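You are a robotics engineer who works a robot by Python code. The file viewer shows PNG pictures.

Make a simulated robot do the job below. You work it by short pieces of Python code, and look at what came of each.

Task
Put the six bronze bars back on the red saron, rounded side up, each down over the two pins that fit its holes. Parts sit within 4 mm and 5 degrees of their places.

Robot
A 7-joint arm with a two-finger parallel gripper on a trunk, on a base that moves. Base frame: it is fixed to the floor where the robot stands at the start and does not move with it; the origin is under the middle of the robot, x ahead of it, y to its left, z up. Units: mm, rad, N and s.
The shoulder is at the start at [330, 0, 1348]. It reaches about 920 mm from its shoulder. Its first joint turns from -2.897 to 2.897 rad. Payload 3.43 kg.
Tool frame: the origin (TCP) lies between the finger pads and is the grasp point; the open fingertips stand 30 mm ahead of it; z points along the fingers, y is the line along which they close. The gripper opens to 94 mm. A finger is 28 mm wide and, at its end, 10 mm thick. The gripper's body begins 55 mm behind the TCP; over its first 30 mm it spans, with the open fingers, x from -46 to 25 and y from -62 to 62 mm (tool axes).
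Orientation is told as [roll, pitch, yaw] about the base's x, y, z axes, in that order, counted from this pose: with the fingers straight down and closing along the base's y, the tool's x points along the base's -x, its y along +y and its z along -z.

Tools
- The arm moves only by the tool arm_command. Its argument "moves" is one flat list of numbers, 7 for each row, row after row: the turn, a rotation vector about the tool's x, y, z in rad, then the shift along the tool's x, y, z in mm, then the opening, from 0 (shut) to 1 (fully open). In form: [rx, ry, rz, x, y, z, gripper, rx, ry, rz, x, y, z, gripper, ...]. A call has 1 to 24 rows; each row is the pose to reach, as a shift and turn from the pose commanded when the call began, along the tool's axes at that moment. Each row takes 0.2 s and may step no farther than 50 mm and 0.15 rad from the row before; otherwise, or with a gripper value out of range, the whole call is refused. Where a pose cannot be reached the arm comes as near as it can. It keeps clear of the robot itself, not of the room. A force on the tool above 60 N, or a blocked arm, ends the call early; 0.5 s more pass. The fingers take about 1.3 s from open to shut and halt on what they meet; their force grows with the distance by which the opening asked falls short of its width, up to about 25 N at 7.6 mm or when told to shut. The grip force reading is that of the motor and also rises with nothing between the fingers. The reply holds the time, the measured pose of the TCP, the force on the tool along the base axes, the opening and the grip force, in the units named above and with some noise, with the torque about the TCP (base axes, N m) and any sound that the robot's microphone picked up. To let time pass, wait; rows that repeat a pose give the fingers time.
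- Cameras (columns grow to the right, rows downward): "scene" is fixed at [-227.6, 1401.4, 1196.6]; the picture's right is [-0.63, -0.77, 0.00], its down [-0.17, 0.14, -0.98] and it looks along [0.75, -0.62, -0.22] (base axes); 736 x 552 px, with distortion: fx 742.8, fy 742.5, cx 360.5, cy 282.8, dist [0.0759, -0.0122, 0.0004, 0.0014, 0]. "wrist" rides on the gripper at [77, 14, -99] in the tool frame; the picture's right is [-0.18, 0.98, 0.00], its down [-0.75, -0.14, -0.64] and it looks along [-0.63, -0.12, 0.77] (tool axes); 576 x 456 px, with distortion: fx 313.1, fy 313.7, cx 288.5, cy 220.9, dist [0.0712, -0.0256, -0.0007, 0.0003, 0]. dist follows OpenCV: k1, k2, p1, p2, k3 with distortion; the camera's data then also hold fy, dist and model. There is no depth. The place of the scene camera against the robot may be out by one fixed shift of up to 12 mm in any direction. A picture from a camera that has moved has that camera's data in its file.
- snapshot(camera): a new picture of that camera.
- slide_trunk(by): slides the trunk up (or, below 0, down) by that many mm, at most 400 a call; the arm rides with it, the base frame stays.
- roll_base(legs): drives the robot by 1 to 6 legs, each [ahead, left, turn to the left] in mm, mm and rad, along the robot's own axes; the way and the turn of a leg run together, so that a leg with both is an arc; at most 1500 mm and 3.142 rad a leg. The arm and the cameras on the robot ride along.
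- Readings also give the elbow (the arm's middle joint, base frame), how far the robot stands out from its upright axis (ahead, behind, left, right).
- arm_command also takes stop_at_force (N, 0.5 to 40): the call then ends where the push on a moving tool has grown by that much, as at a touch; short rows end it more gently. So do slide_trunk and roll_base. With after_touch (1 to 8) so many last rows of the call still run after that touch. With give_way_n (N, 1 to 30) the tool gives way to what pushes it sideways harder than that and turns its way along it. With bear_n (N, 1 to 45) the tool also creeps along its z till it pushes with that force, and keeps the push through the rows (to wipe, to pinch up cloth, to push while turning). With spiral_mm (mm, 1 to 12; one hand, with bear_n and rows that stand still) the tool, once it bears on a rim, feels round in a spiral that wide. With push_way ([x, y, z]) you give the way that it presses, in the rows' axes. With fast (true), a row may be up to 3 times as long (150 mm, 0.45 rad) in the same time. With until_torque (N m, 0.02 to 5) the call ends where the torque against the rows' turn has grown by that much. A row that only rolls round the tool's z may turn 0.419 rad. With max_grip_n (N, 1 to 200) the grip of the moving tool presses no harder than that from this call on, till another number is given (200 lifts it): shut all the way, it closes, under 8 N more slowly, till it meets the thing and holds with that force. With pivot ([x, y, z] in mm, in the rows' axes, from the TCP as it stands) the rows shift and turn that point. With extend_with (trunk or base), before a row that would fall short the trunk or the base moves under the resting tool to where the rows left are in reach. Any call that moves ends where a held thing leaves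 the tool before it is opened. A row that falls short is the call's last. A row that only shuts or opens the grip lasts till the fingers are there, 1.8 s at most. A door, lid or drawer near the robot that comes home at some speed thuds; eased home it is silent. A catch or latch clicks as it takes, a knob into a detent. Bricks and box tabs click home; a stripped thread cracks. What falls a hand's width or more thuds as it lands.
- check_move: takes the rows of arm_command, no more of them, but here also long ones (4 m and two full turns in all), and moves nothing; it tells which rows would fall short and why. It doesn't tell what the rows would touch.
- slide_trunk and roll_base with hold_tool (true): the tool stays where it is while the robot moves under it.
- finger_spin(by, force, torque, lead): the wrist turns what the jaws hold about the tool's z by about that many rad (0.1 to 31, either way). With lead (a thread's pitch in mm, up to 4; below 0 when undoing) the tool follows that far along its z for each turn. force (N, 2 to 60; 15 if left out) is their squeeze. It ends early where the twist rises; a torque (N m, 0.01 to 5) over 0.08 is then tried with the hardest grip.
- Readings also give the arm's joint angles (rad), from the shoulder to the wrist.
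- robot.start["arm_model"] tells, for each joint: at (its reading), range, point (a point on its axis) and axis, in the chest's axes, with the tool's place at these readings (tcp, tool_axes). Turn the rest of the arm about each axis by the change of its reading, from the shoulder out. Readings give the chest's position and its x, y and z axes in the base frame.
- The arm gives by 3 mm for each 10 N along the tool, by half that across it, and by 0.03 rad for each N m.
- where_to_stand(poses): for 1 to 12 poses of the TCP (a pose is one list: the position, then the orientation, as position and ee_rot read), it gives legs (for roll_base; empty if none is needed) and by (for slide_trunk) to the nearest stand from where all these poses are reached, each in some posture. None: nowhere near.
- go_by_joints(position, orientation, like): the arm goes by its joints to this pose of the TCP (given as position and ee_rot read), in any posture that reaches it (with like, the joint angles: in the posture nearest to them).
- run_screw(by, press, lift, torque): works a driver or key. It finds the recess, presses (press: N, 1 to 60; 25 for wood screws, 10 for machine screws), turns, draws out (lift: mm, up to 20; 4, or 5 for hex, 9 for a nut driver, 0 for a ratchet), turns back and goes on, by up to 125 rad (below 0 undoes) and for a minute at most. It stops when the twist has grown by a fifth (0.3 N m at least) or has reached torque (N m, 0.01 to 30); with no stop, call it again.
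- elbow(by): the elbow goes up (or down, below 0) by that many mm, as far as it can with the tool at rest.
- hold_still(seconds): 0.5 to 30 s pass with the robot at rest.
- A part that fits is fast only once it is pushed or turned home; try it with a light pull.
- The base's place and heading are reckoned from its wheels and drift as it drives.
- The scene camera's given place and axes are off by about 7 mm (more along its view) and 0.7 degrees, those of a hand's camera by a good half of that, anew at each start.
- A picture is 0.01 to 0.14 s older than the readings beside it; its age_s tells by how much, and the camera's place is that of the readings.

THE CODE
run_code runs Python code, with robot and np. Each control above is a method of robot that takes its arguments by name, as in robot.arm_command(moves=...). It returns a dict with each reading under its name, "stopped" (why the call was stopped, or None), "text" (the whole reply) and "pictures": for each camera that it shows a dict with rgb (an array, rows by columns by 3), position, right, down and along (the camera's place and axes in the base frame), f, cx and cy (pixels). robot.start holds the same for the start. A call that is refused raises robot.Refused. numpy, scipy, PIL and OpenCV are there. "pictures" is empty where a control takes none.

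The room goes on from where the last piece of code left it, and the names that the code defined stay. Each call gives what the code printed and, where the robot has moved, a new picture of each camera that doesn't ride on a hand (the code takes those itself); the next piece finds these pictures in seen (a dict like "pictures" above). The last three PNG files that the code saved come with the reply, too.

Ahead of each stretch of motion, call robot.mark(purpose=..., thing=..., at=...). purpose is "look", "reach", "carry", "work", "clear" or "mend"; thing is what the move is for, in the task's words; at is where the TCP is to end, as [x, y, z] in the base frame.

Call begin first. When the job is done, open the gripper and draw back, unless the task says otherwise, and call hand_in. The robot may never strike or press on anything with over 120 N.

Request:
begin()

```text
The code runs in /workdir/runs/start0.
time_s: 0.0
position: [563.3, 473.6, 1187.1]
ee_rot: [0.001, -0.001, -0.001]
wrist_force: [-0.7, 0.6, 0.8]
wrist_torque: [-0.05, -0.02, -0.02]
opening: 94.1
gripper_force: 0.0
joint angles: [-1.847, 1.414, 1.248, 1.463, -1.372, -1.871, 0.44]
elbow: [262.7, 363.4, 1301.7]
trunk travel left (down, up): [-543.0, 67.0]
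robot x, y, heading: [-3.0, -0.6, -0.002]
stands out: [610.0, 450.0, 582.0, 290.0]
chest position: [329.5, -0.1, 1347.8]
chest axes: [[1.0, 0.0, -0.0001], [0.0, 1.0, -0.0002], [0.0001, 0.0002, 1.0]]
at 0 s; pictures: scene
```

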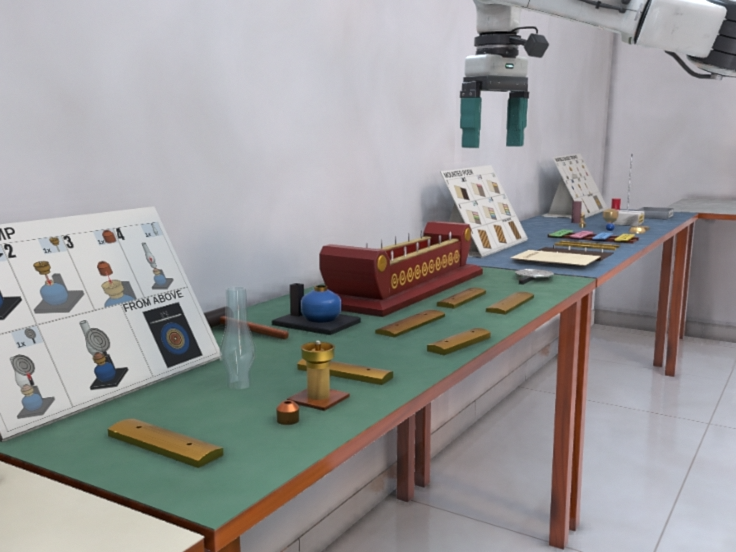

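```python
import cv2, json
from PIL import Image
print({k:(v if k not in('pictures',) else list(v.keys())) for k,v in robot.start.items()})
s=robot.snapshot(camera='scene'); w=robot.snapshot(camera='wrist')
print(s['text']); print(w['text'])
S=s['pictures']['scene']; W=w['pictures']['wrist']
print({k:v for k,v in S.items() if k!='rgb'}); print({k:v for k,v in W.items() if k!='rgb'})
Image.fromarray(S['rgb']).resize((1472,1104),Image.LANCZOS).save('s.png')
Image.fromarray(W['rgb']).resize((1152,912),Image.LANCZOS).save('w.png')
```

```text
{'stopped': None, 'text': 'time_s: 0.0\nposition: [563.3, 473.6, 1187.1]\nee_rot: [0.001, -0.001, -0.001]\nwrist_force: [-0.7, 0.6, 0.8]\nwrist_torque: [-0.05, -0.02, -0.02]\nopening: 94.1\ngripper_force: 0.0\njoint angles: [-1.847, 1.414, 1.248, 1.463, -1.372, -1.871, 0.44]\nelbow: [262.7, 363.4, 1301.7]\ntrunk travel left (down, up): [-543.0, 67.0]\nrobot x, y, heading: [-3.0, -0.6, -0.002]\nstands out: [610.0, 450.0, 582.0, 290.0]\nchest position: [329.5, -0.1, 1347.8]\nchest axes: [[1.0, 0.0, -0.0001], [0.0, 1.0, -0.0002], [0.0001, 0.0002, 1.0]]', 'time_s': 0.0, 'position': [563.3, 473.6, 1187.1], 'ee_rot': [0.001, -0.001, -0.001], 'wrist_force': [-0.7, 0.6, 0.8], 'wrist_torque': [-0.05, -0.02, -0.02], 'opening': 94.1, 'gripper_force': 0.0, 'joint angles': [-1.847, 1.414, 1.248, 1.463, -1.372, -1.871, 0.44], 'elbow': [262.7, 363.4, 1301.7], 'trunk travel left (down, up)': [-543.0, 67.0], 'robot x, y, heading': [-3.0, -0.6, -0.002], 'stands out': [610.0, 450.0, 582.0, 290.0], 'chest position': [329.5, -0.1, 1347.8], 'chest axes': [[1.0, 0.0, -0.0001], [0.0, 1.0, -0.0002], [0.0001, 0.0002, 1.0]], 'pictures': ['scene', 'wrist'], 'arm_model': {'at': [-1.84586, 1.41407, 1.24721, 1.46189, -1.37113, -1.87064, 0.44], 'range': [[-2.86234, 2.86234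], [-1.15192, 2.16421], [-2.56563, 2.56563], [0.03491, 2.56563], [-2.86234, 2.86234], [-2.00713, 2.00713], [-3.00197, 3.00197]], 'point': [[-0.2, -0.3, 100.3], [-0.1, -0.2, 0.3], [-30.0, 105.6, -17.1], [-65.9, 363.9, -45.8], [11.4, 440.9, -21.8], [232.3, 473.5, 44.3], [232.3, 473.5, -25.7]], 'axis': [[0.0001, 0.0002, -1.0], [0.9624, 0.2716, 0.0002], [-0.2683, 0.9506, -0.156], [0.3464, -0.0559, -0.9364], [0.8644, 0.4068, 0.2955], [0.4259, -0.9048, -0.0002], [0.0, 0.0002, -1.0]], 'slides': [False, False, False, False, False, False, False], 'tcp': [232.3, 473.5, -160.7], 'tool_axes': [[-1.0, 0.0, 0.0], [0.0, 1.0, 0.0002], [0.0, 0.0002, -1.0]]}}
taken
taken
{'position': array([-227.6, 1401.4, 1196.6]), 'right': array([-0.6348, -0.7726,  0.    ]), 'down': array([-0.1701,  0.1397, -0.9755]), 'along': array([ 0.7537, -0.6193, -0.2201]), 'f': 742.8, 'cx': 360.5, 'cy': 282.8, 'fy': 742.5, 'dist': array([ 0.0759, -0.0122,  0.0004,  0.0014,  0.    ]), 'model': 'radial', 'age_s': 0.016}
{'position': array([ 485.9,  488.4, 1285.3]), 'right': array([ 1.841e-01,  9.829e-01, -5.000e-04]), 'down': array([ 0.7545, -0.141 ,  0.641 ]), 'along': array([ 0.63  , -0.1183, -0.7675]), 'f': 313.1, 'cx': 288.5, 'cy': 220.9, 'fy': 313.7, 'dist': array([ 0.0712, -0.0256, -0.0007,  0.0003,  0.    ]), 'model': 'radial', 'age_s': 0.048}
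at 0 s; pictures: s.png, w.png
```

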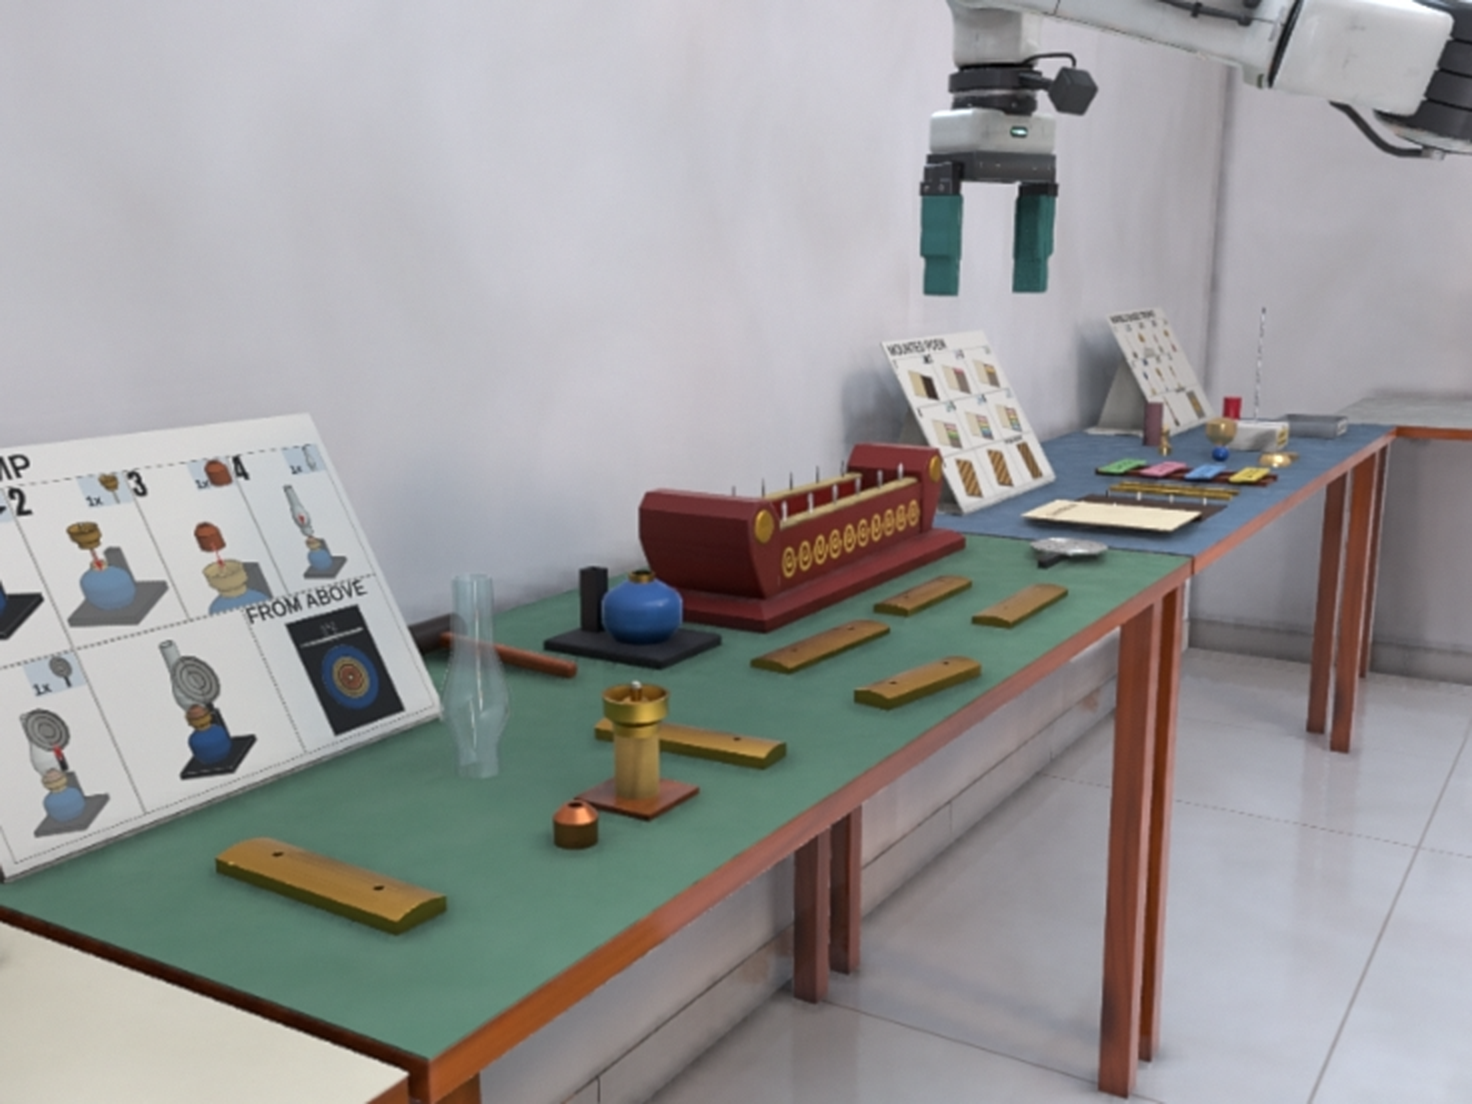

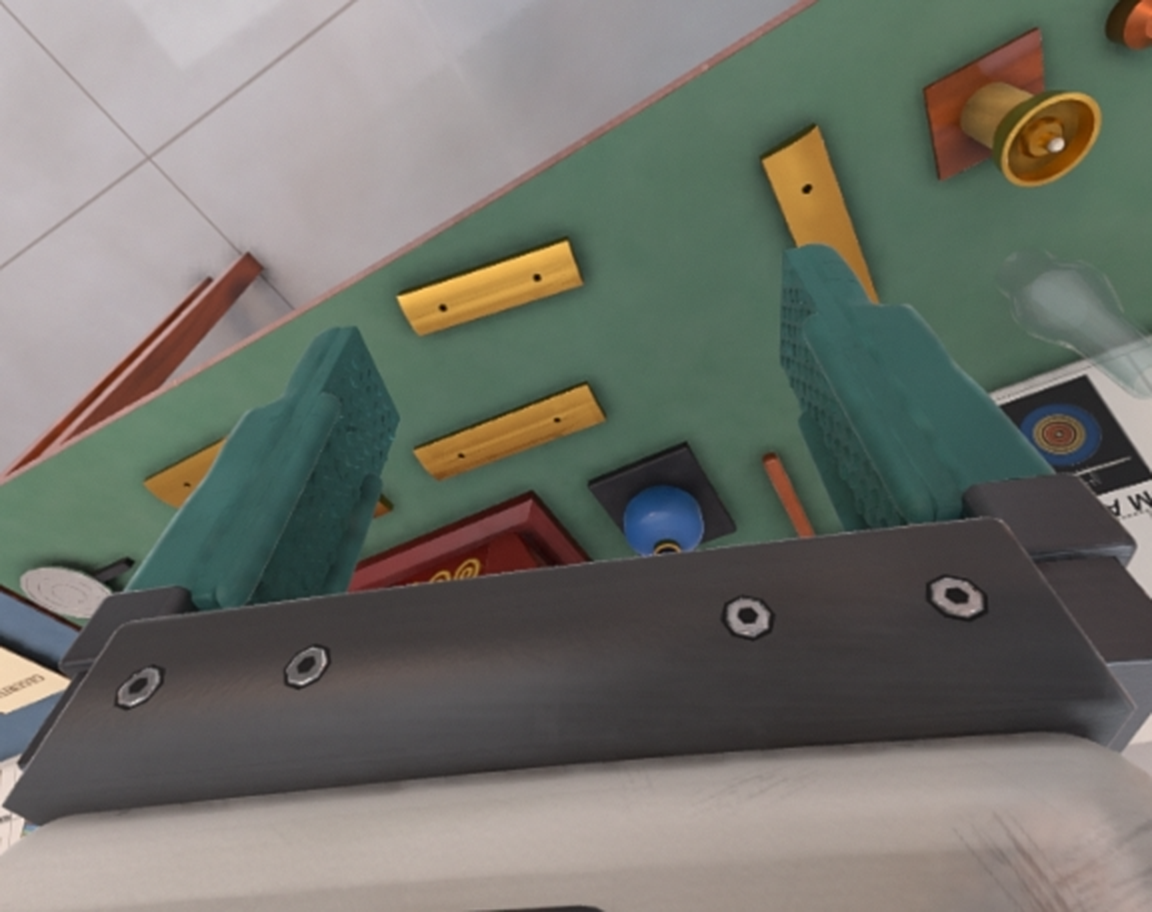

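```python
from scipy.spatial.transform import Rotation as Rot
from scipy.optimize import least_squares
np.set_printoptions(precision=2,suppress=True,linewidth=160)
def Kof(P): return np.array([[P['f'],0,P['cx']],[0,P['fy'],P['cy']],[0,0,1.]])
def Rof(P):
    M=np.array([P['right'],P['down'],P['along']]).T
    u,_,vt=np.linalg.svd(M); return u@vt
def ray(P,uv):
    n=cv2.undistortPoints(np.array(uv,float).reshape(-1,1,2),Kof(P),np.array(P['dist'],float)).reshape(-1,2)
    d=np.c_[n,np.ones(len(n))]@Rof(P).T
    return d/np.linalg.norm(d,axis=1,keepdims=True)
def onz(P,uv,z):
    d=ray(P,uv); p=np.array(P['position']); return p+d*((z-p[2])/d[:,2])[:,None]
def proj(P,X):
    X=np.array(X,float).reshape(-1,3); c=(X-np.array(P['position']))@Rof(P)
    return cv2.projectPoints(c,np.zeros(3),np.zeros(3),Kof(P),np.array(P['dist'],float))[0].reshape(-1,2)
def tri(obs):
    A=np.zeros((3,3));b=np.zeros(3)
    for P,uv in obs:
        d=ray(P,uv)[0];M=np.eye(3)-np.outer(d,d);A+=M;b+=M@np.array(P['position'])
    X=np.linalg.solve(A,b); return X,[proj(P,X)[0]-np.array(uv) for P,uv in obs]
def avg(cam,n=6):
    Ps=[robot.snapshot(camera=cam)['pictures'][cam] for _ in range(n)]
    P=dict(Ps[-1]); P['rgb']=np.mean([p['rgb'].astype(float) for p in Ps],0).round().astype(np.uint8)
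    for k in('position','right','down','along'): P[k]=np.mean([p[k] for p in Ps],0)
    return P
from PIL import ImageDraw
def crop(P,box,sc,name,pts=None,grid=10,gam=1.0):
    x0,y0,x1,y1=box
    a=P['rgb']
    if gam!=1: a=(255*(a/255.)**gam).astype(np.uint8)
    im=Image.fromarray(a).crop(box).resize(((x1-x0)*sc,(y1-y0)*sc),Image.BICUBIC)
    d=ImageDraw.Draw(im)
    if grid:
        for x in range((x0//grid+1)*grid,x1,grid):
            X=(x-x0+.5)*sc; d.line([X,0,X,6],fill='cyan'); d.text((X-8,8),str(x),fill='cyan')
        for y in range((y0//grid+1)*grid,y1,grid):
            Y=(y-y0+.5)*sc; d.line([0,Y,6,Y],fill='cyan'); d.text((8,Y-5),str(y),fill='cyan')
    if pts is not None:
        for u,v in pts:
            X=(u-x0+.5)*sc;Y=(v-y0+.5)*sc; d.ellipse([X-2,Y-2,X+2,Y+2],fill=(0,255,255))
    im.save(name); return im
S0=avg('scene',10); W0=avg('wrist',8)
crop(S0,(310,210,490,325),8,'a.png')
crop(S0,(365,275,545,365),8,'b.png')
crop(W0,(60,50,460,300),4,'c.png',grid=20)
print(tri([(S0,(368.5,369.3)),(W0,(403.3,94))]))
print(robot.snapshot(camera='wrist').keys())
```

```text
(array([683.95, 633.78, 777.58]), [array([0.55, 0.29]), array([0.46, 0.49])])
dict_keys(['stopped', 'text', 'taken', 'pictures'])
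at 0 s; pictures: a.png, b.png, c.png
```

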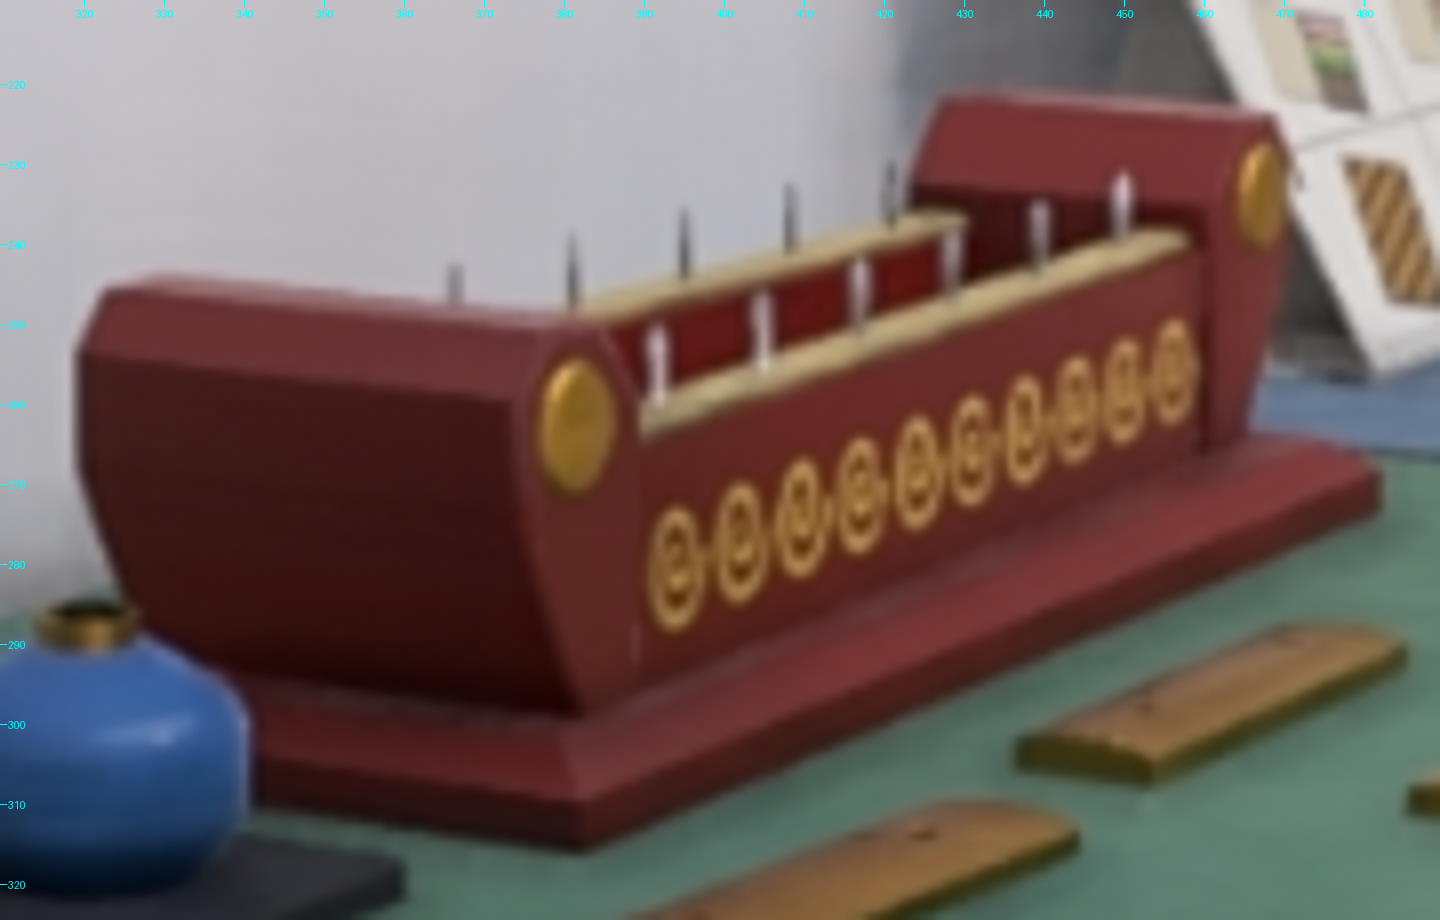

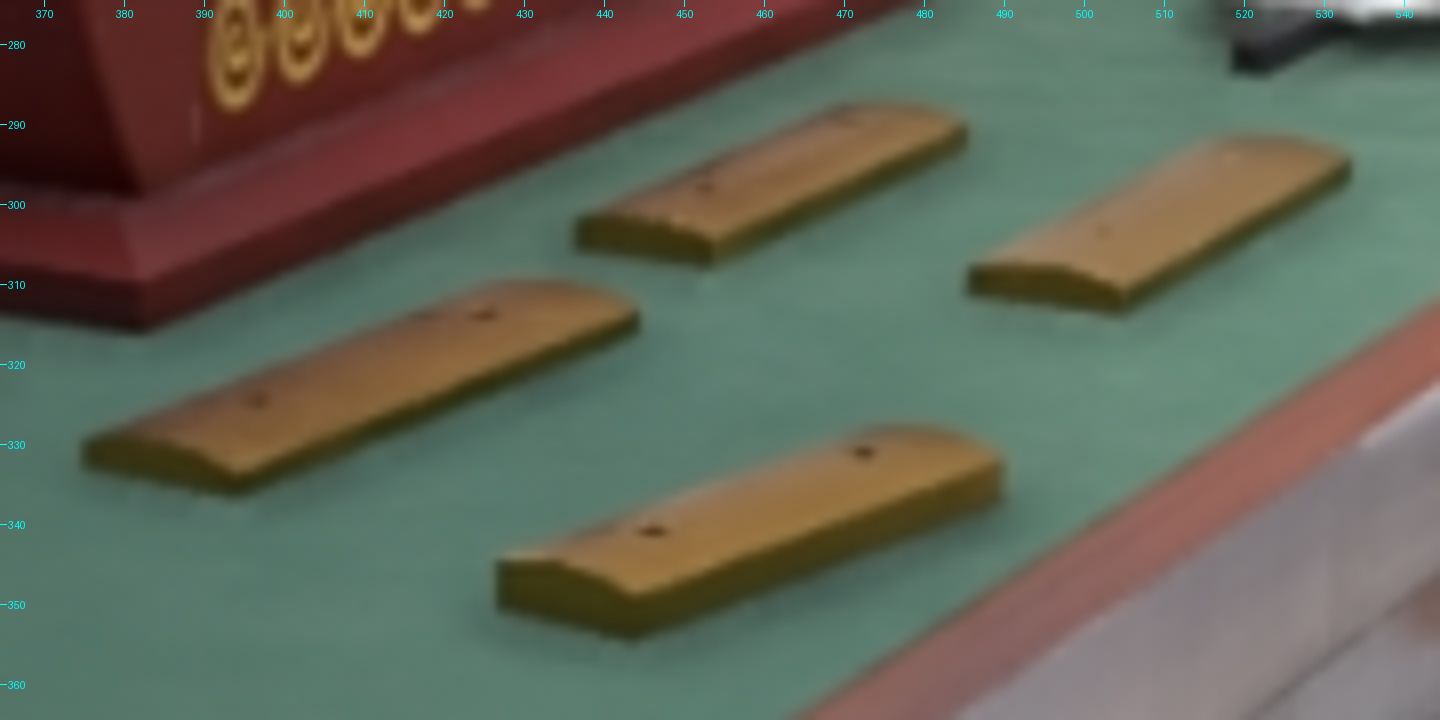

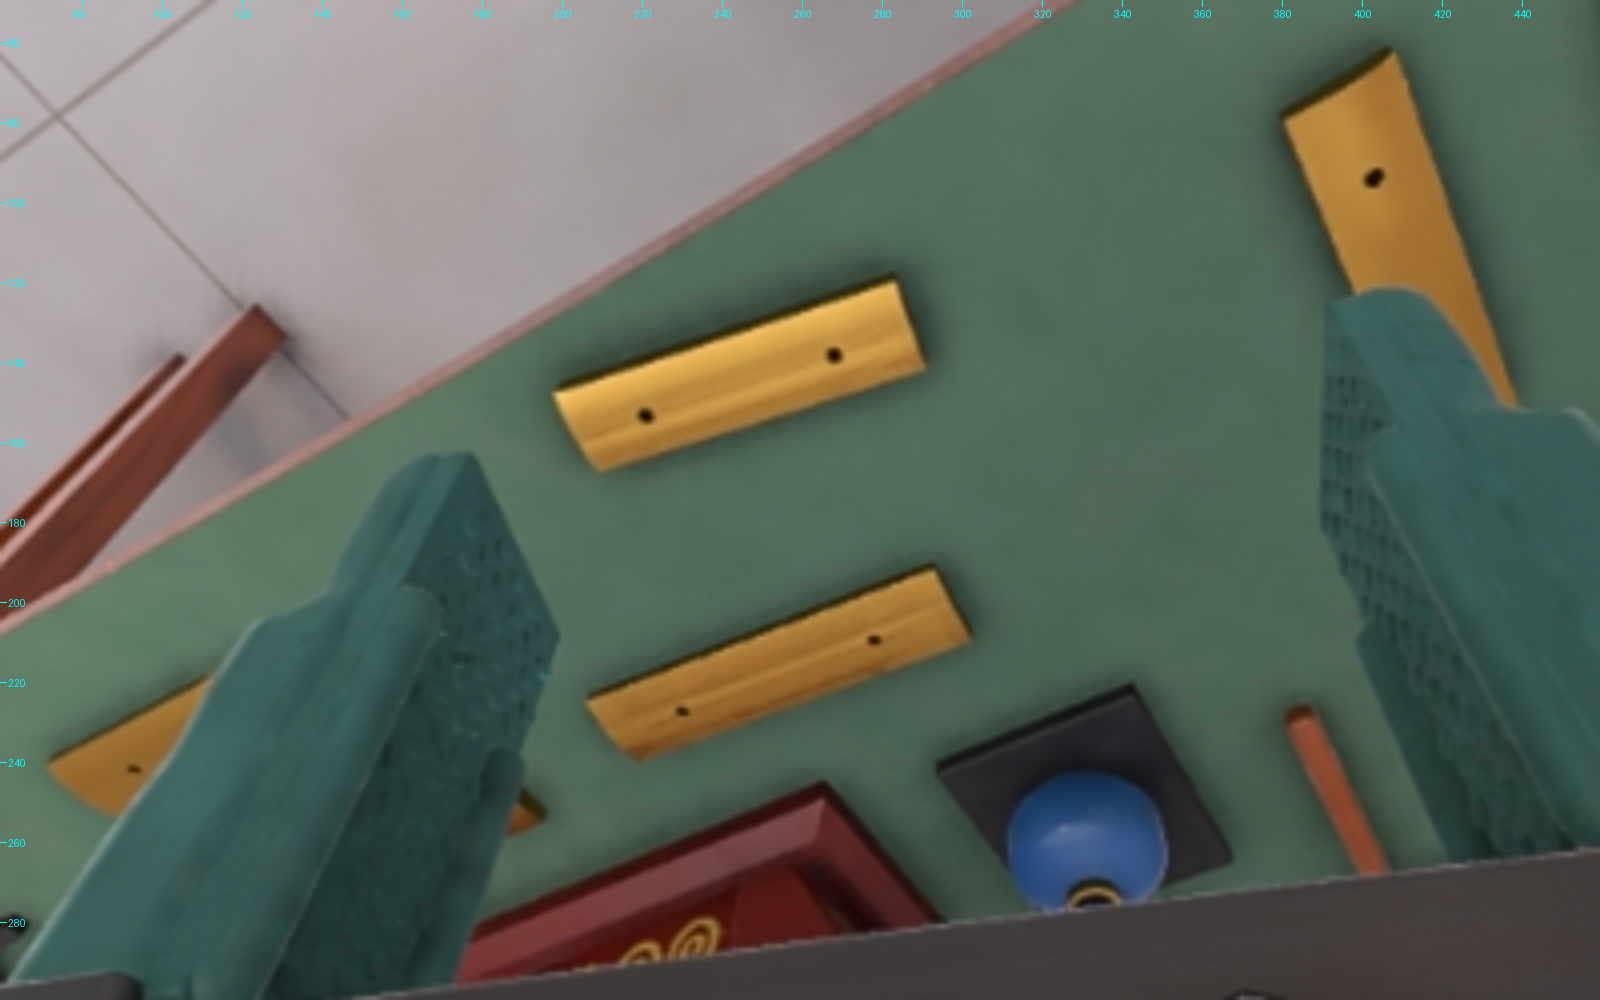

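```python
prs={'A1':((446,340.8),(268,138)),'A2':((472.3,331),(220.8,153)),'B1':((396.5,324.3),(278,209)),'B2':((425,313.7),(230,227)),'D2':((518.5,294),(93,241.5)),'E1':((368.5,369.3),(403,93.7)),
'base':((382,316),(265.5,244.5))}
for k,(a,b) in prs.items(): print(k,tri([(S0,a),(W0,b)]))
zt=765
print('edge',onz(S0,[(214.5,531),(595,280),(0,453),(400,400)],zt))
print('edgeW',onz(W0,[(60,208),(330,50)],zt))
print('holes',onz(S0,[(446,340.8),(472.3,331),(396.5,324.3),(425,313.7),(452.7,297.8),(470,289.3),(502.3,303.3),(518.5,294),(138.5,427),(189,443.6)],778))
print('base',onz(S0,[(382,316),(482,273.5),(341,310.5)],zt))
near=[(391.6,250),(404.7,246),(417,242),(428.5,238.3),(439.4,234.6),(449.7,231.2)]
far=[(366.3,242.5),(381,238.8),(395,235.5),(408.2,232.5),(420.8,229.7)]
for z in (870,880,890,900):
    print(z,onz(S0,near,z)[:,:2].round(),onz(S0,far,z)[:,:2].round())
crop(S0,(90,330,410,480),4,'a.png',grid=20)
```

```text
A1 (array([716.82, 410.99, 775.93]), [array([1.48, 0.44]), array([1.27, 1.17])])
A2 (array([729.88, 322.07, 775.92]), [array([1.78, 0.37]), array([1.64, 1.32])])
B1 (array([875.69, 394.78, 770.21]), [array([1.12, 0.55]), array([0.88, 0.88])])
B2 (array([907.57, 280.8 , 767.07]), [array([1.16, 0.47]), array([0.94, 0.85])])
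D2 (array([893.13, -26.24, 768.48]), [array([2.24, 0.08]), array([2.52, 1.11])])
E1 (array([683.73, 633.57, 777.43]), [array([0.72, 0.38]), array([0.6 , 0.64])])
base (array([983.51, 341.43, 756.19]), [array([0.85, 0.48]), array([0.64, 0.67])])
edge [[ 425.36 1065.27  765.  ]
 [ 880.54 -317.04  765.  ]
 [ 772.28 1185.75  765.  ]
 [ 573.06  664.28  765.  ]]
edgeW [[794.12 -43.31 765.  ]
 [603.61 528.05 765.  ]]
holes [[ 715.91  416.02  778.  ]
 [ 729.13  328.19  778.  ]
 [ 860.03  412.19  778.  ]
 [ 883.02  308.56  778.  ]
 [ 944.91  158.01  778.  ]
 [ 978.76   61.62  778.  ]
 [ 837.46  108.94  778.  ]
 [ 872.12    8.96  778.  ]
 [ 705.45 1028.56  778.  ]
 [ 612.55 1000.24  778.  ]]
base [[ 963.46  361.47  765.  ]
 [1126.49 -149.51  765.  ]
 [1058.02  402.23  765.  ]]
870 [[1128.  188.]
 [1150.  123.]
 [1174.   57.]
 [1198.   -9.]
 [1224.  -77.]
 [1250. -145.]] [[1253.  165.]
 [1274.   96.]
 [1292.   29.]
 [1308.  -37.]
 [1324. -101.]]
880 [[1086.  225.]
 [1107.  163.]
 [1131.   98.]
 [1154.   34.]
 [1180.  -32.]
 [1204.  -97.]] [[1208.  203.]
 [1228.  136.]
 [1245.   71.]
 [1261.    8.]
 [1276.  -55.]]
890 [[1045.  262.]
 [1065.  202.]
 [1088.  139.]
 [1111.   77.]
 [1136.   13.]
 [1159.  -50.]] [[1163.  241.]
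 [1182.  176.]
 [1199.  113.]
 [1214.   52.]
 [1229.   -9.]]
900 [[1003.  299.]
 [1023.  241.]
 [1045.  180.]
 [1067.  121.]
 [1091.   58.]
 [1114.   -3.]] [[1117.  278.]
 [1136.  216.]
 [1152.  155.]
 [1167.   96.]
 [1181.   37.]]
at 0 s; pictures: a.png
```

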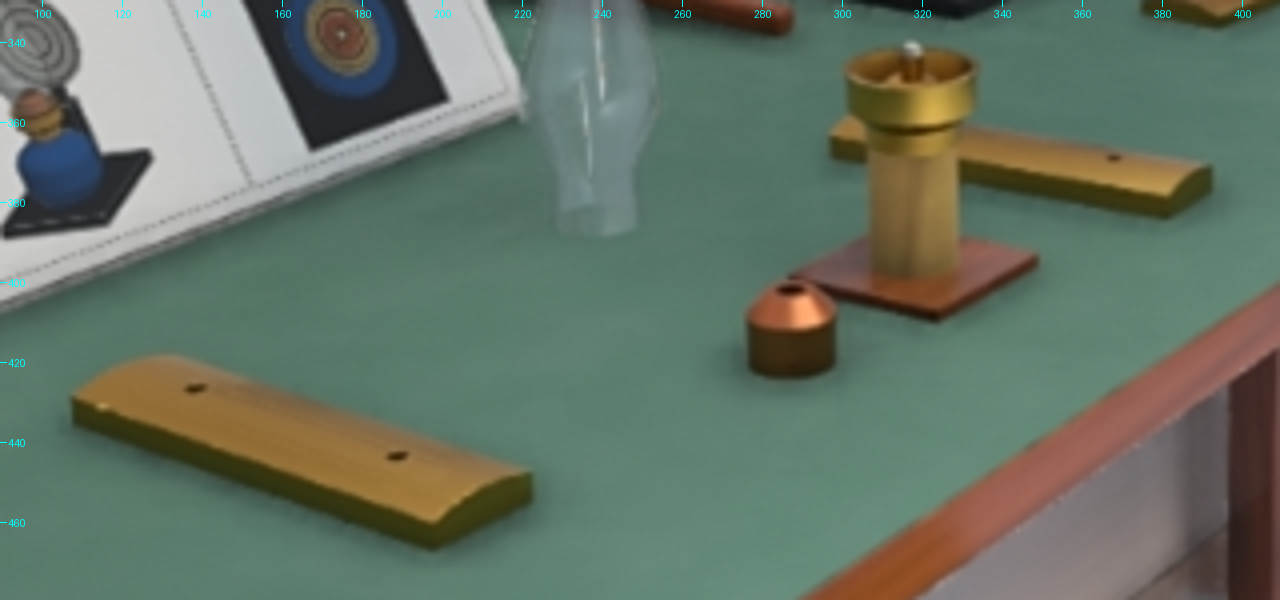

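```python
zt=757
e=onz(S0,[(214.5,531),(595,280)],zt); d=(e[0]-e[1])[:2]; d/=np.linalg.norm(d); print('yaw',np.degrees(np.arctan2(-d[0],d[1])))
e2=onz(W0,[(330,50),(60,208)],zt); d2=(e2[0]-e2[1])[:2]; print('yawW',np.degrees(np.arctan2(-d2[0],d2[1])))
TH=np.radians(18.3); U=np.array([np.cos(TH),np.sin(TH),0]); V=np.array([-np.sin(TH),np.cos(TH),0]); Z=np.array([0,0,1.])
TM=np.array([U,V,Z])
def uv(X): return np.array(X)@TM.T
def xy(X): return np.array(X,float)@TM
print('edge',uv(e),uv(e2))
for n,p,z in [('chimney',(239,385),zt),('burner',(318,397),zt+5),('cap',(287,419),zt),('board1',(220,358),zt),('board2',(2,440),zt),('lamp',(320,320),zt+8),('F1',(138.5,427),772),('F2',(189,443.6),772),('mallet',(288,337),zt),('refl',(535,279),zt)]:
    print(n,uv(onz(S0,[p],z)))
print('chim top',uv(tri([(S0,(236.5,289)),(W0,(575,185))])[0]), 'burner top',uv(tri([(S0,(317.5,341)),(W0,(528,72))])[0]))
print('legs',uv(onz(S0,[(558,547),(405,500)],0)),uv(onz(W0,[(128,129)],0)))
print('pins',uv(onz(S0,near,878)),uv(onz(S0,far,878)))
print([robot.snapshot(camera='wrist')['pictures']['wrist']['position'] for _ in range(4)])
poseF=list(xy([960,742,790]))+[0,0,TH]
print(robot.where_to_stand(poses=[poseF]))
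ps=[list(xy([1165,-150,890]))+[0,0,TH],list(xy([1165,-480,890]))+[0,0,TH]]
print(robot.where_to_stand(poses=ps))
print(robot.where_to_stand(poses=ps+[list(xy([895,384,790]))+[0,0,TH]]))
print(robot.where_to_stand(poses=ps+[poseF]))
```

```text
yaw 18.226036427310216
yawW 18.440189043508358
edge [[ 747.87  868.12  757.  ]
 [ 745.96 -614.18  757.  ]] [[ 740.79  311.83  757.  ]
 [ 742.29 -299.72  757.  ]]
chimney [[1022.41  517.76  757.  ]]
burner [[871.88 502.38 762.  ]]
cap [[867.19 587.96 757.  ]]
board1 [[1146.67  429.14  757.  ]]
board2 [[1157.21  848.3   757.  ]]
lamp [[1124.69  140.42  765.  ]]
F1 [[1003.75  745.76  772.  ]]
F2 [[905.26 748.08 772.  ]]
mallet [[1122.03  256.45  757.  ]]
refl [[ 886.37 -540.35  757.  ]]
chim top [1010.17  527.76  923.8 ] burner top [861.74 514.29 858.21]
legs [[ 774.81 -512.7    -0.  ]
 [1262.09 -504.92    0.  ]] [[ 784.37 -558.46    0.  ]]
pins [[1107.52 -137.14  878.  ]
 [1108.05 -203.43  878.  ]
 [1110.35 -272.75  878.  ]
 [1112.33 -340.97  878.  ]
 [1115.81 -412.47  878.  ]
 [1118.53 -482.52  878.  ]] [[1216.74 -196.81  878.  ]
 [1214.74 -267.17  878.  ]
 [1210.81 -334.79  878.  ]
 [1205.91 -400.18  878.  ]
 [1200.43 -464.65  878.  ]]
[array([ 485.9,  488.4, 1285.3]), array([ 485.9,  488.4, 1285.3]), array([ 485.9,  488.4, 1285.3]), array([ 485.9,  488.4, 1285.3])]
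{'stopped': None, 'text': 'legs: [[150.0, 600.0, 0.0]]\nby: 0.0', 'legs': [[150.0, 600.0, 0.0]], 'by': 0.0, 'pictures': {}}
{'stopped': None, 'text': 'legs: [[375.0, -75.0, 0.0]]\nby: -100.0', 'legs': [[375.0, -75.0, 0.0]], 'by': -100.0, 'pictures': {}}
{'stopped': None, 'text': 'legs: [[450.0, 150.0, 0.0]]\nby: -100.0', 'legs': [[450.0, 150.0, 0.0]], 'by': -100.0, 'pictures': {}}
{'stopped': None, 'text': 'legs: [[600.0, 375.0, 0.0]]\nby: -300.0', 'legs': [[600.0, 375.0, 0.0]], 'by': -300.0, 'pictures': {}}
at 0 s; pictures: scene
```

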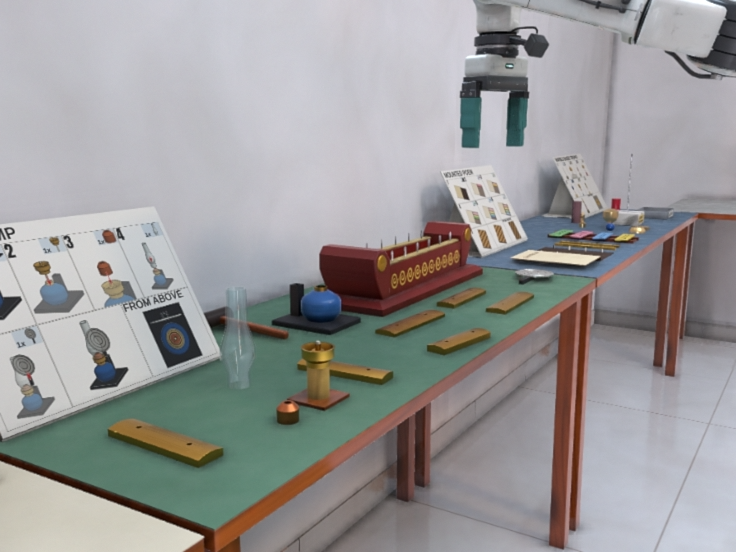

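```python
AM=robot.start['arm_model']; q0=np.array(AM['at']); AP=np.array(AM['point']); AA=np.array(AM['axis']); QR=np.array(AM['range'])
def fk(q):
    R=np.eye(3);t=np.zeros(3);pts=[]
    for i in range(7):
        pts.append(R@AP[i]+t)
        Ri=Rot.from_rotvec(AA[i]/np.linalg.norm(AA[i])*(q[i]-q0[i])).as_matrix()
        t=t+R@(AP[i]-Ri@AP[i]);R=R@Ri
    return R@np.array(AM['tcp'])+t,R@np.array(AM['tool_axes']).T,np.array(pts)
for q4 in (0.035,0.3,0.5,0.7,0.9,1.2,1.5,2,2.3,2.565):
    q=q0.copy();q[3]=q4;print(q4,np.linalg.norm(fk(q)[2][5]).round())
T={'A':(801,121,788),'B':(952,42,788),'C':(975,-225,788),'D':(843,-248,788),'E':(895,384,788),'F':(955,747,788),'s1':(1162,-135,885),'s6':(1160,-474,885)}
for sh in[(600,-100,1200),(610,-70,1200),(600,250,1200)]:
    print(sh,{k:int(np.linalg.norm(np.array(v)+[0,0,205]-sh)) for k,v in T.items()})
a=robot.snapshot(camera='wrist')['pictures']['wrist']['rgb'].astype(float);b=robot.snapshot(camera='wrist')['pictures']['wrist']['rgb'].astype(float);print((a-b).std())
```

```text
0.035 703.0
0.3 696.0
0.5 683.0
0.7 663.0
0.9 636.0
1.2 585.0
1.5 520.0
2 388.0
2.3 297.0
2.565 212.0
(600, -100, 1200) {'A': 363, 'B': 432, 'C': 446, 'D': 351, 'E': 603, 'F': 941, 's1': 573, 's6': 682}
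(610, -70, 1200) {'A': 340, 'B': 415, 'C': 447, 'D': 358, 'E': 574, 'F': 910, 's1': 566, 's6': 691}
(600, 250, 1200) {'A': 316, 'B': 458, 'C': 639, 'D': 591, 'E': 384, 'F': 644, 's1': 690, 's6': 921}
1.127521481206163
at 0 s; pictures: none, as the robot has not moved
```

```python
LOG=[]
def look(r,name=None,n=4):
    P=avg('wrist',n); P['r']={k:v for k,v in r.items() if k not in('pictures','text')}; P['id']=len(LOG); LOG.append(P)
    if name: Image.fromarray(P['rgb']).resize((1152,912),Image.BICUBIC).save(name)
    return P
W0['r']={k:v for k,v in robot.start.items() if k not in('pictures','text')};W0['id']=0;LOG.append(W0)
robot.mark(purpose='reach',thing='bronze bar at the far left',at=[float(x) for x in xy([955,747,790])])
r=robot.roll_base(legs=[[215,335,0.321]]);print(r['text'])
P1=look(r,'a.png')
if r['stopped'] is None:
    r=robot.slide_trunk(by=-160);print(r['text'])
    P2=look(r,'b.png')
```

```text
time_s: 2.5
position: [546.9, 988.6, 1186.9]
ee_rot: [-0.003, 0.0, 0.316]
wrist_force: [0.6, 0.2, -0.2]
wrist_torque: [-0.02, -0.02, 0.01]
opening: 94.1
gripper_force: 0.1
joint angles: [-1.845, 1.414, 1.248, 1.461, -1.372, -1.871, 0.44]
elbow: [297.7, 794.3, 1302.6]
trunk travel left (down, up): [-543.0, 67.0]
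robot x, y, heading: [156.5, 363.4, 0.312]
stands out: [610.0, 450.0, 582.0, 338.0]
chest position: [471.6, 465.7, 1347.0]
chest axes: [[0.9511, 0.3089, 0.0], [-0.3089, 0.9511, -0.0001], [-0.0001, 0.0001, 1.0]]
time_s: 5.0
position: [547.5, 988.8, 1027.6]
ee_rot: [-0.001, 0.0, 0.316]
wrist_force: [-0.2, 0.3, -0.4]
wrist_torque: [0.05, 0.03, -0.01]
opening: 94.1
gripper_force: 0.0
joint angles: [-1.845, 1.41, 1.244, 1.463, -1.367, -1.873, 0.44]
elbow: [296.8, 790.7, 1143.1]
trunk travel left (down, up): [-383.0, 227.0]
robot x, y, heading: [156.3, 362.9, 0.312]
stands out: [610.0, 450.0, 582.0, 338.0]
chest position: [472.7, 466.4, 1189.0]
chest axes: [[0.9513, 0.3083, -0.0001], [-0.3083, 0.9513, -0.0002], [0.0001, 0.0002, 1.0]]
at 5 s; pictures: scene, a.png, b.png
```

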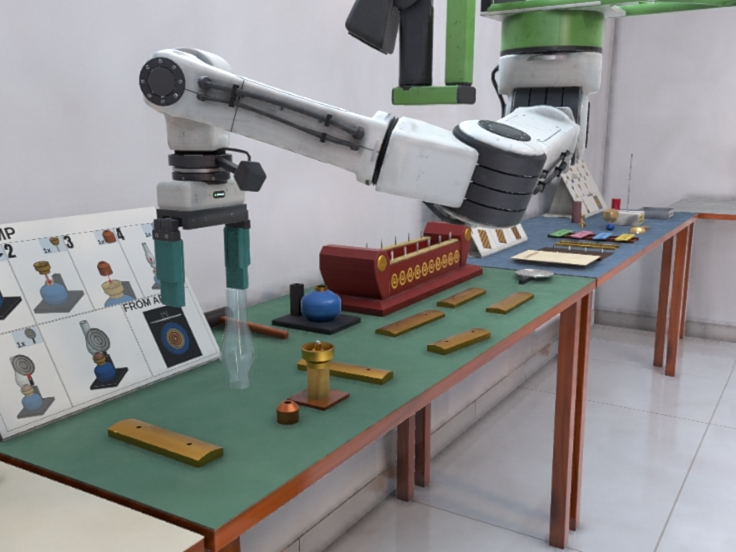

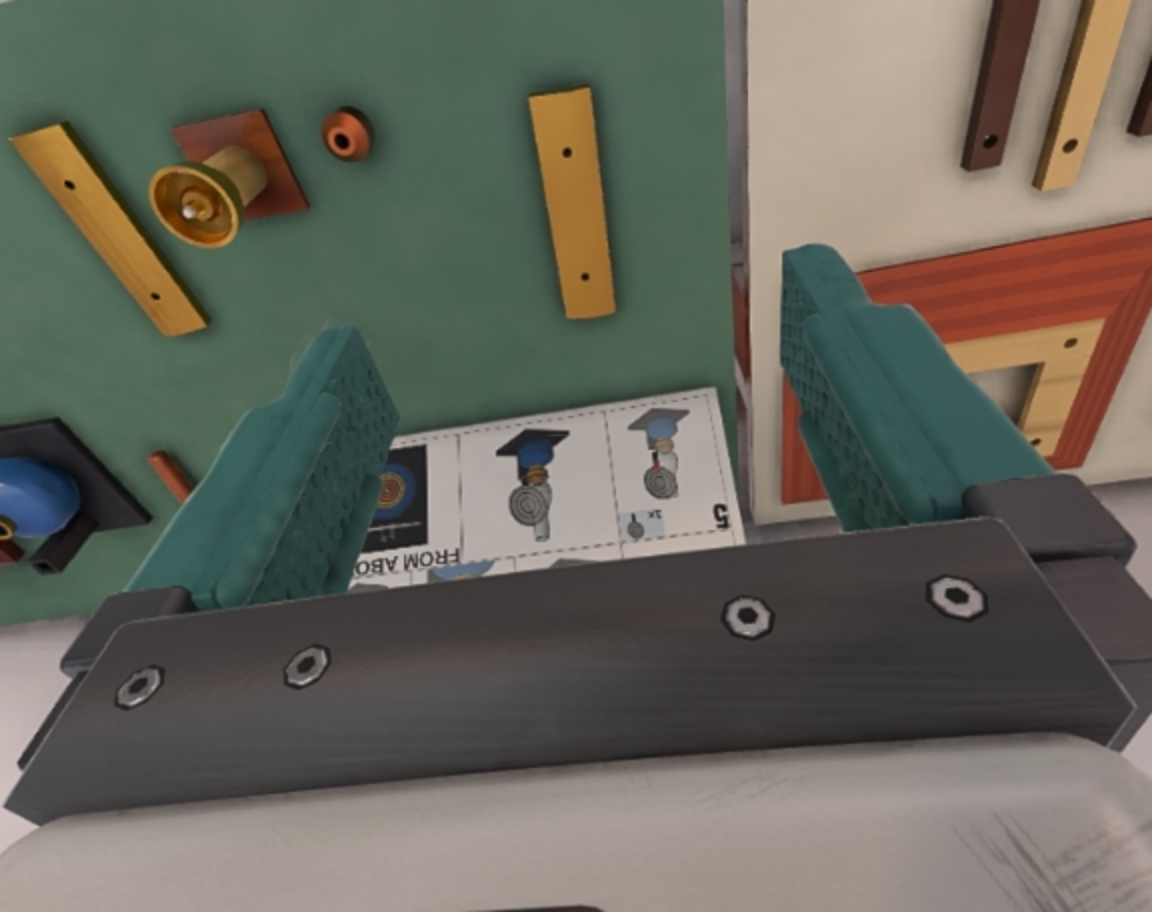

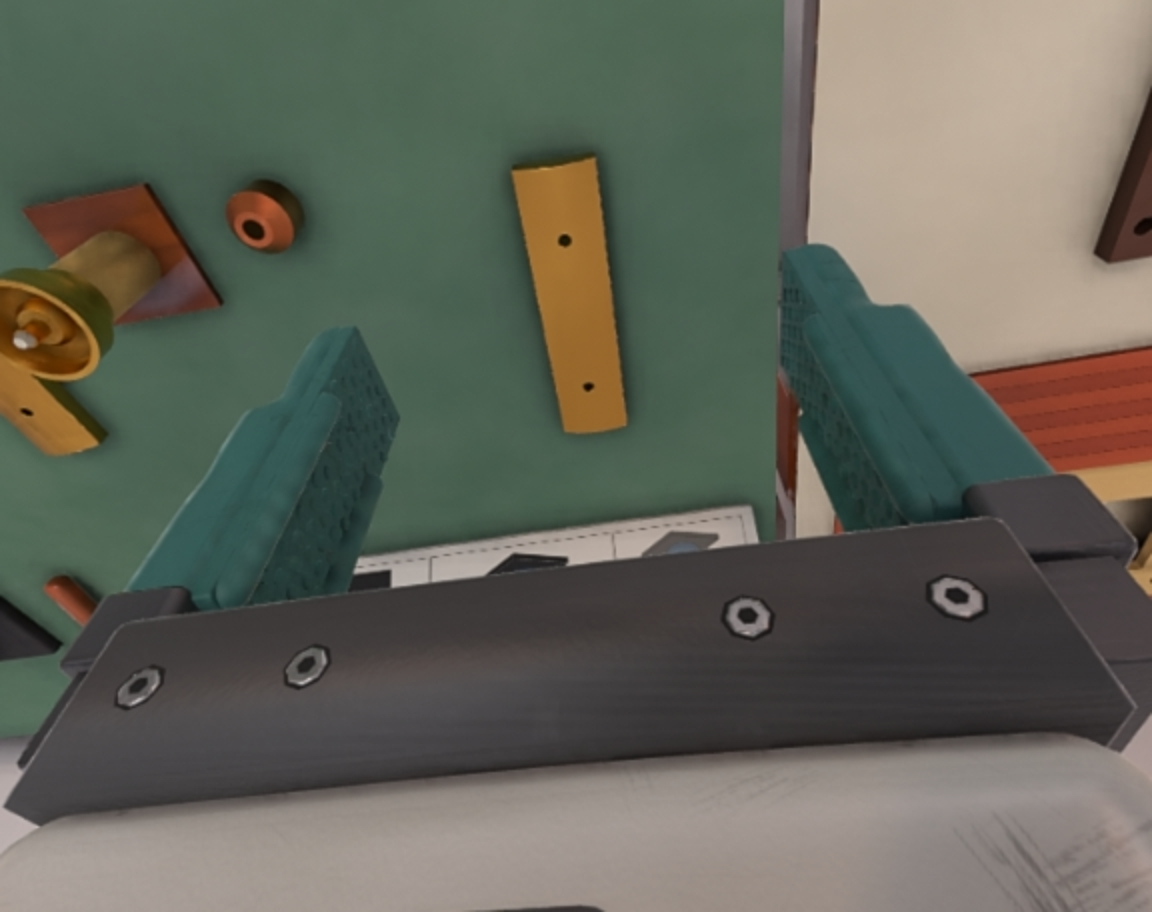

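```python
R_DOWN=np.diag([-1.,1,-1])
def Rtool(e): return Rot.from_euler('xyz',e).as_matrix()@R_DOWN
for P in LOG:
    R=Rtool(P['r']['ee_rot']); print(R.T@(P['position']-P['r']['position']), np.round((R.T@Rof(P)).T.ravel()*1000).astype(int))
def hole(P,uv0,rad=6):
    g=P['rgb'][...,0].astype(float); u,v=uv0
    for it in range(4):
        x0,y0=int(round(u)),int(round(v))
        yy,xx=np.mgrid[y0-rad-2:y0+rad+3,x0-rad-2:x0+rad+3]
        p=g[np.clip(yy,0,455),np.clip(xx,0,575)]; rr=np.hypot(xx-u,yy-v)
        bg=np.median(p[(rr>rad-.5)&(rr<rad+1.5)]); lo=p[rr<rad].min()
        w=np.clip(((bg-p)/(bg-lo+1e-6)-.25)/.35,0,1)*(rr<rad)
        u,v=(w*xx).sum()/w.sum(),(w*yy).sum()/w.sum()
    return np.array([u,v]),2*np.sqrt(w.sum()/np.pi)
OB={'F1':[(P1,hole(P1,(283.5,76))[0]),(P2,hole(P2,(282.5,120))[0])],'F2':[(P1,hole(P1,(292.5,138))[0]),(P2,hole(P2,(294,193))[0])],
'E2':[(P1,hole(P1,(77.5,148),5)[0]),(P2,hole(P2,(13,205.5),5)[0])],'E1':[(P1,hole(P1,(34.5,92),5)[0]),(W0,hole(W0,(403,93.7))[0])],
'cap':[(P1,hole(P1,(170.5,70.5),6)[0]),(P2,hole(P2,(126,114.5),7)[0])]}
for k,o in OB.items():
    X,res=tri(o);print(k,uv(X),res)
print(hole(P2,(282.5,120)),hole(P2,(294,193)))
print(uv(onz(P2,[(256,85),(297.5,79),(313,212),(282,216)],768)))
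crop(P2,(220,65,350,230),6,'a.png')
```

```text
[ 77.32  14.82 -98.26] [-183  983    2 -755 -140 -640 -629 -118  768]
[ 77.22  15.48 -98.35] [-187  982   -2 -754 -145 -641 -630 -118  768]
[ 76.01  14.23 -96.81] [-186  983    0 -753 -143 -643 -632 -120  766]
F1 [878.9 750.3 811.4] [array([-0.06, -0.  ]), array([0.08, 0.  ])]
F2 [975.19 745.36 804.03] [array([-0.12,  0.  ]), array([ 0.15, -0.  ])]
E2 [931.39 392.39 799.07] [array([0.71, 0.55]), array([-1.04, -0.62])]
E1 [839.73 383.5  795.17] [array([-0.07, -0.41]), array([0.03, 0.39])]
cap [843.53 600.57 815.91] [array([0.61, 0.64]), array([-0.93, -0.81])]
(array([281.93, 119.78]), np.float64(6.47569216455036)) (array([293.79, 192.95]), np.float64(4.731451072360106))
[[ 853.75  726.11  768.  ]
 [ 856.25  771.14  768.  ]
 [1038.22  762.46  768.  ]
 [1037.04  716.78  768.  ]]
at 5 s; pictures: a.png
```

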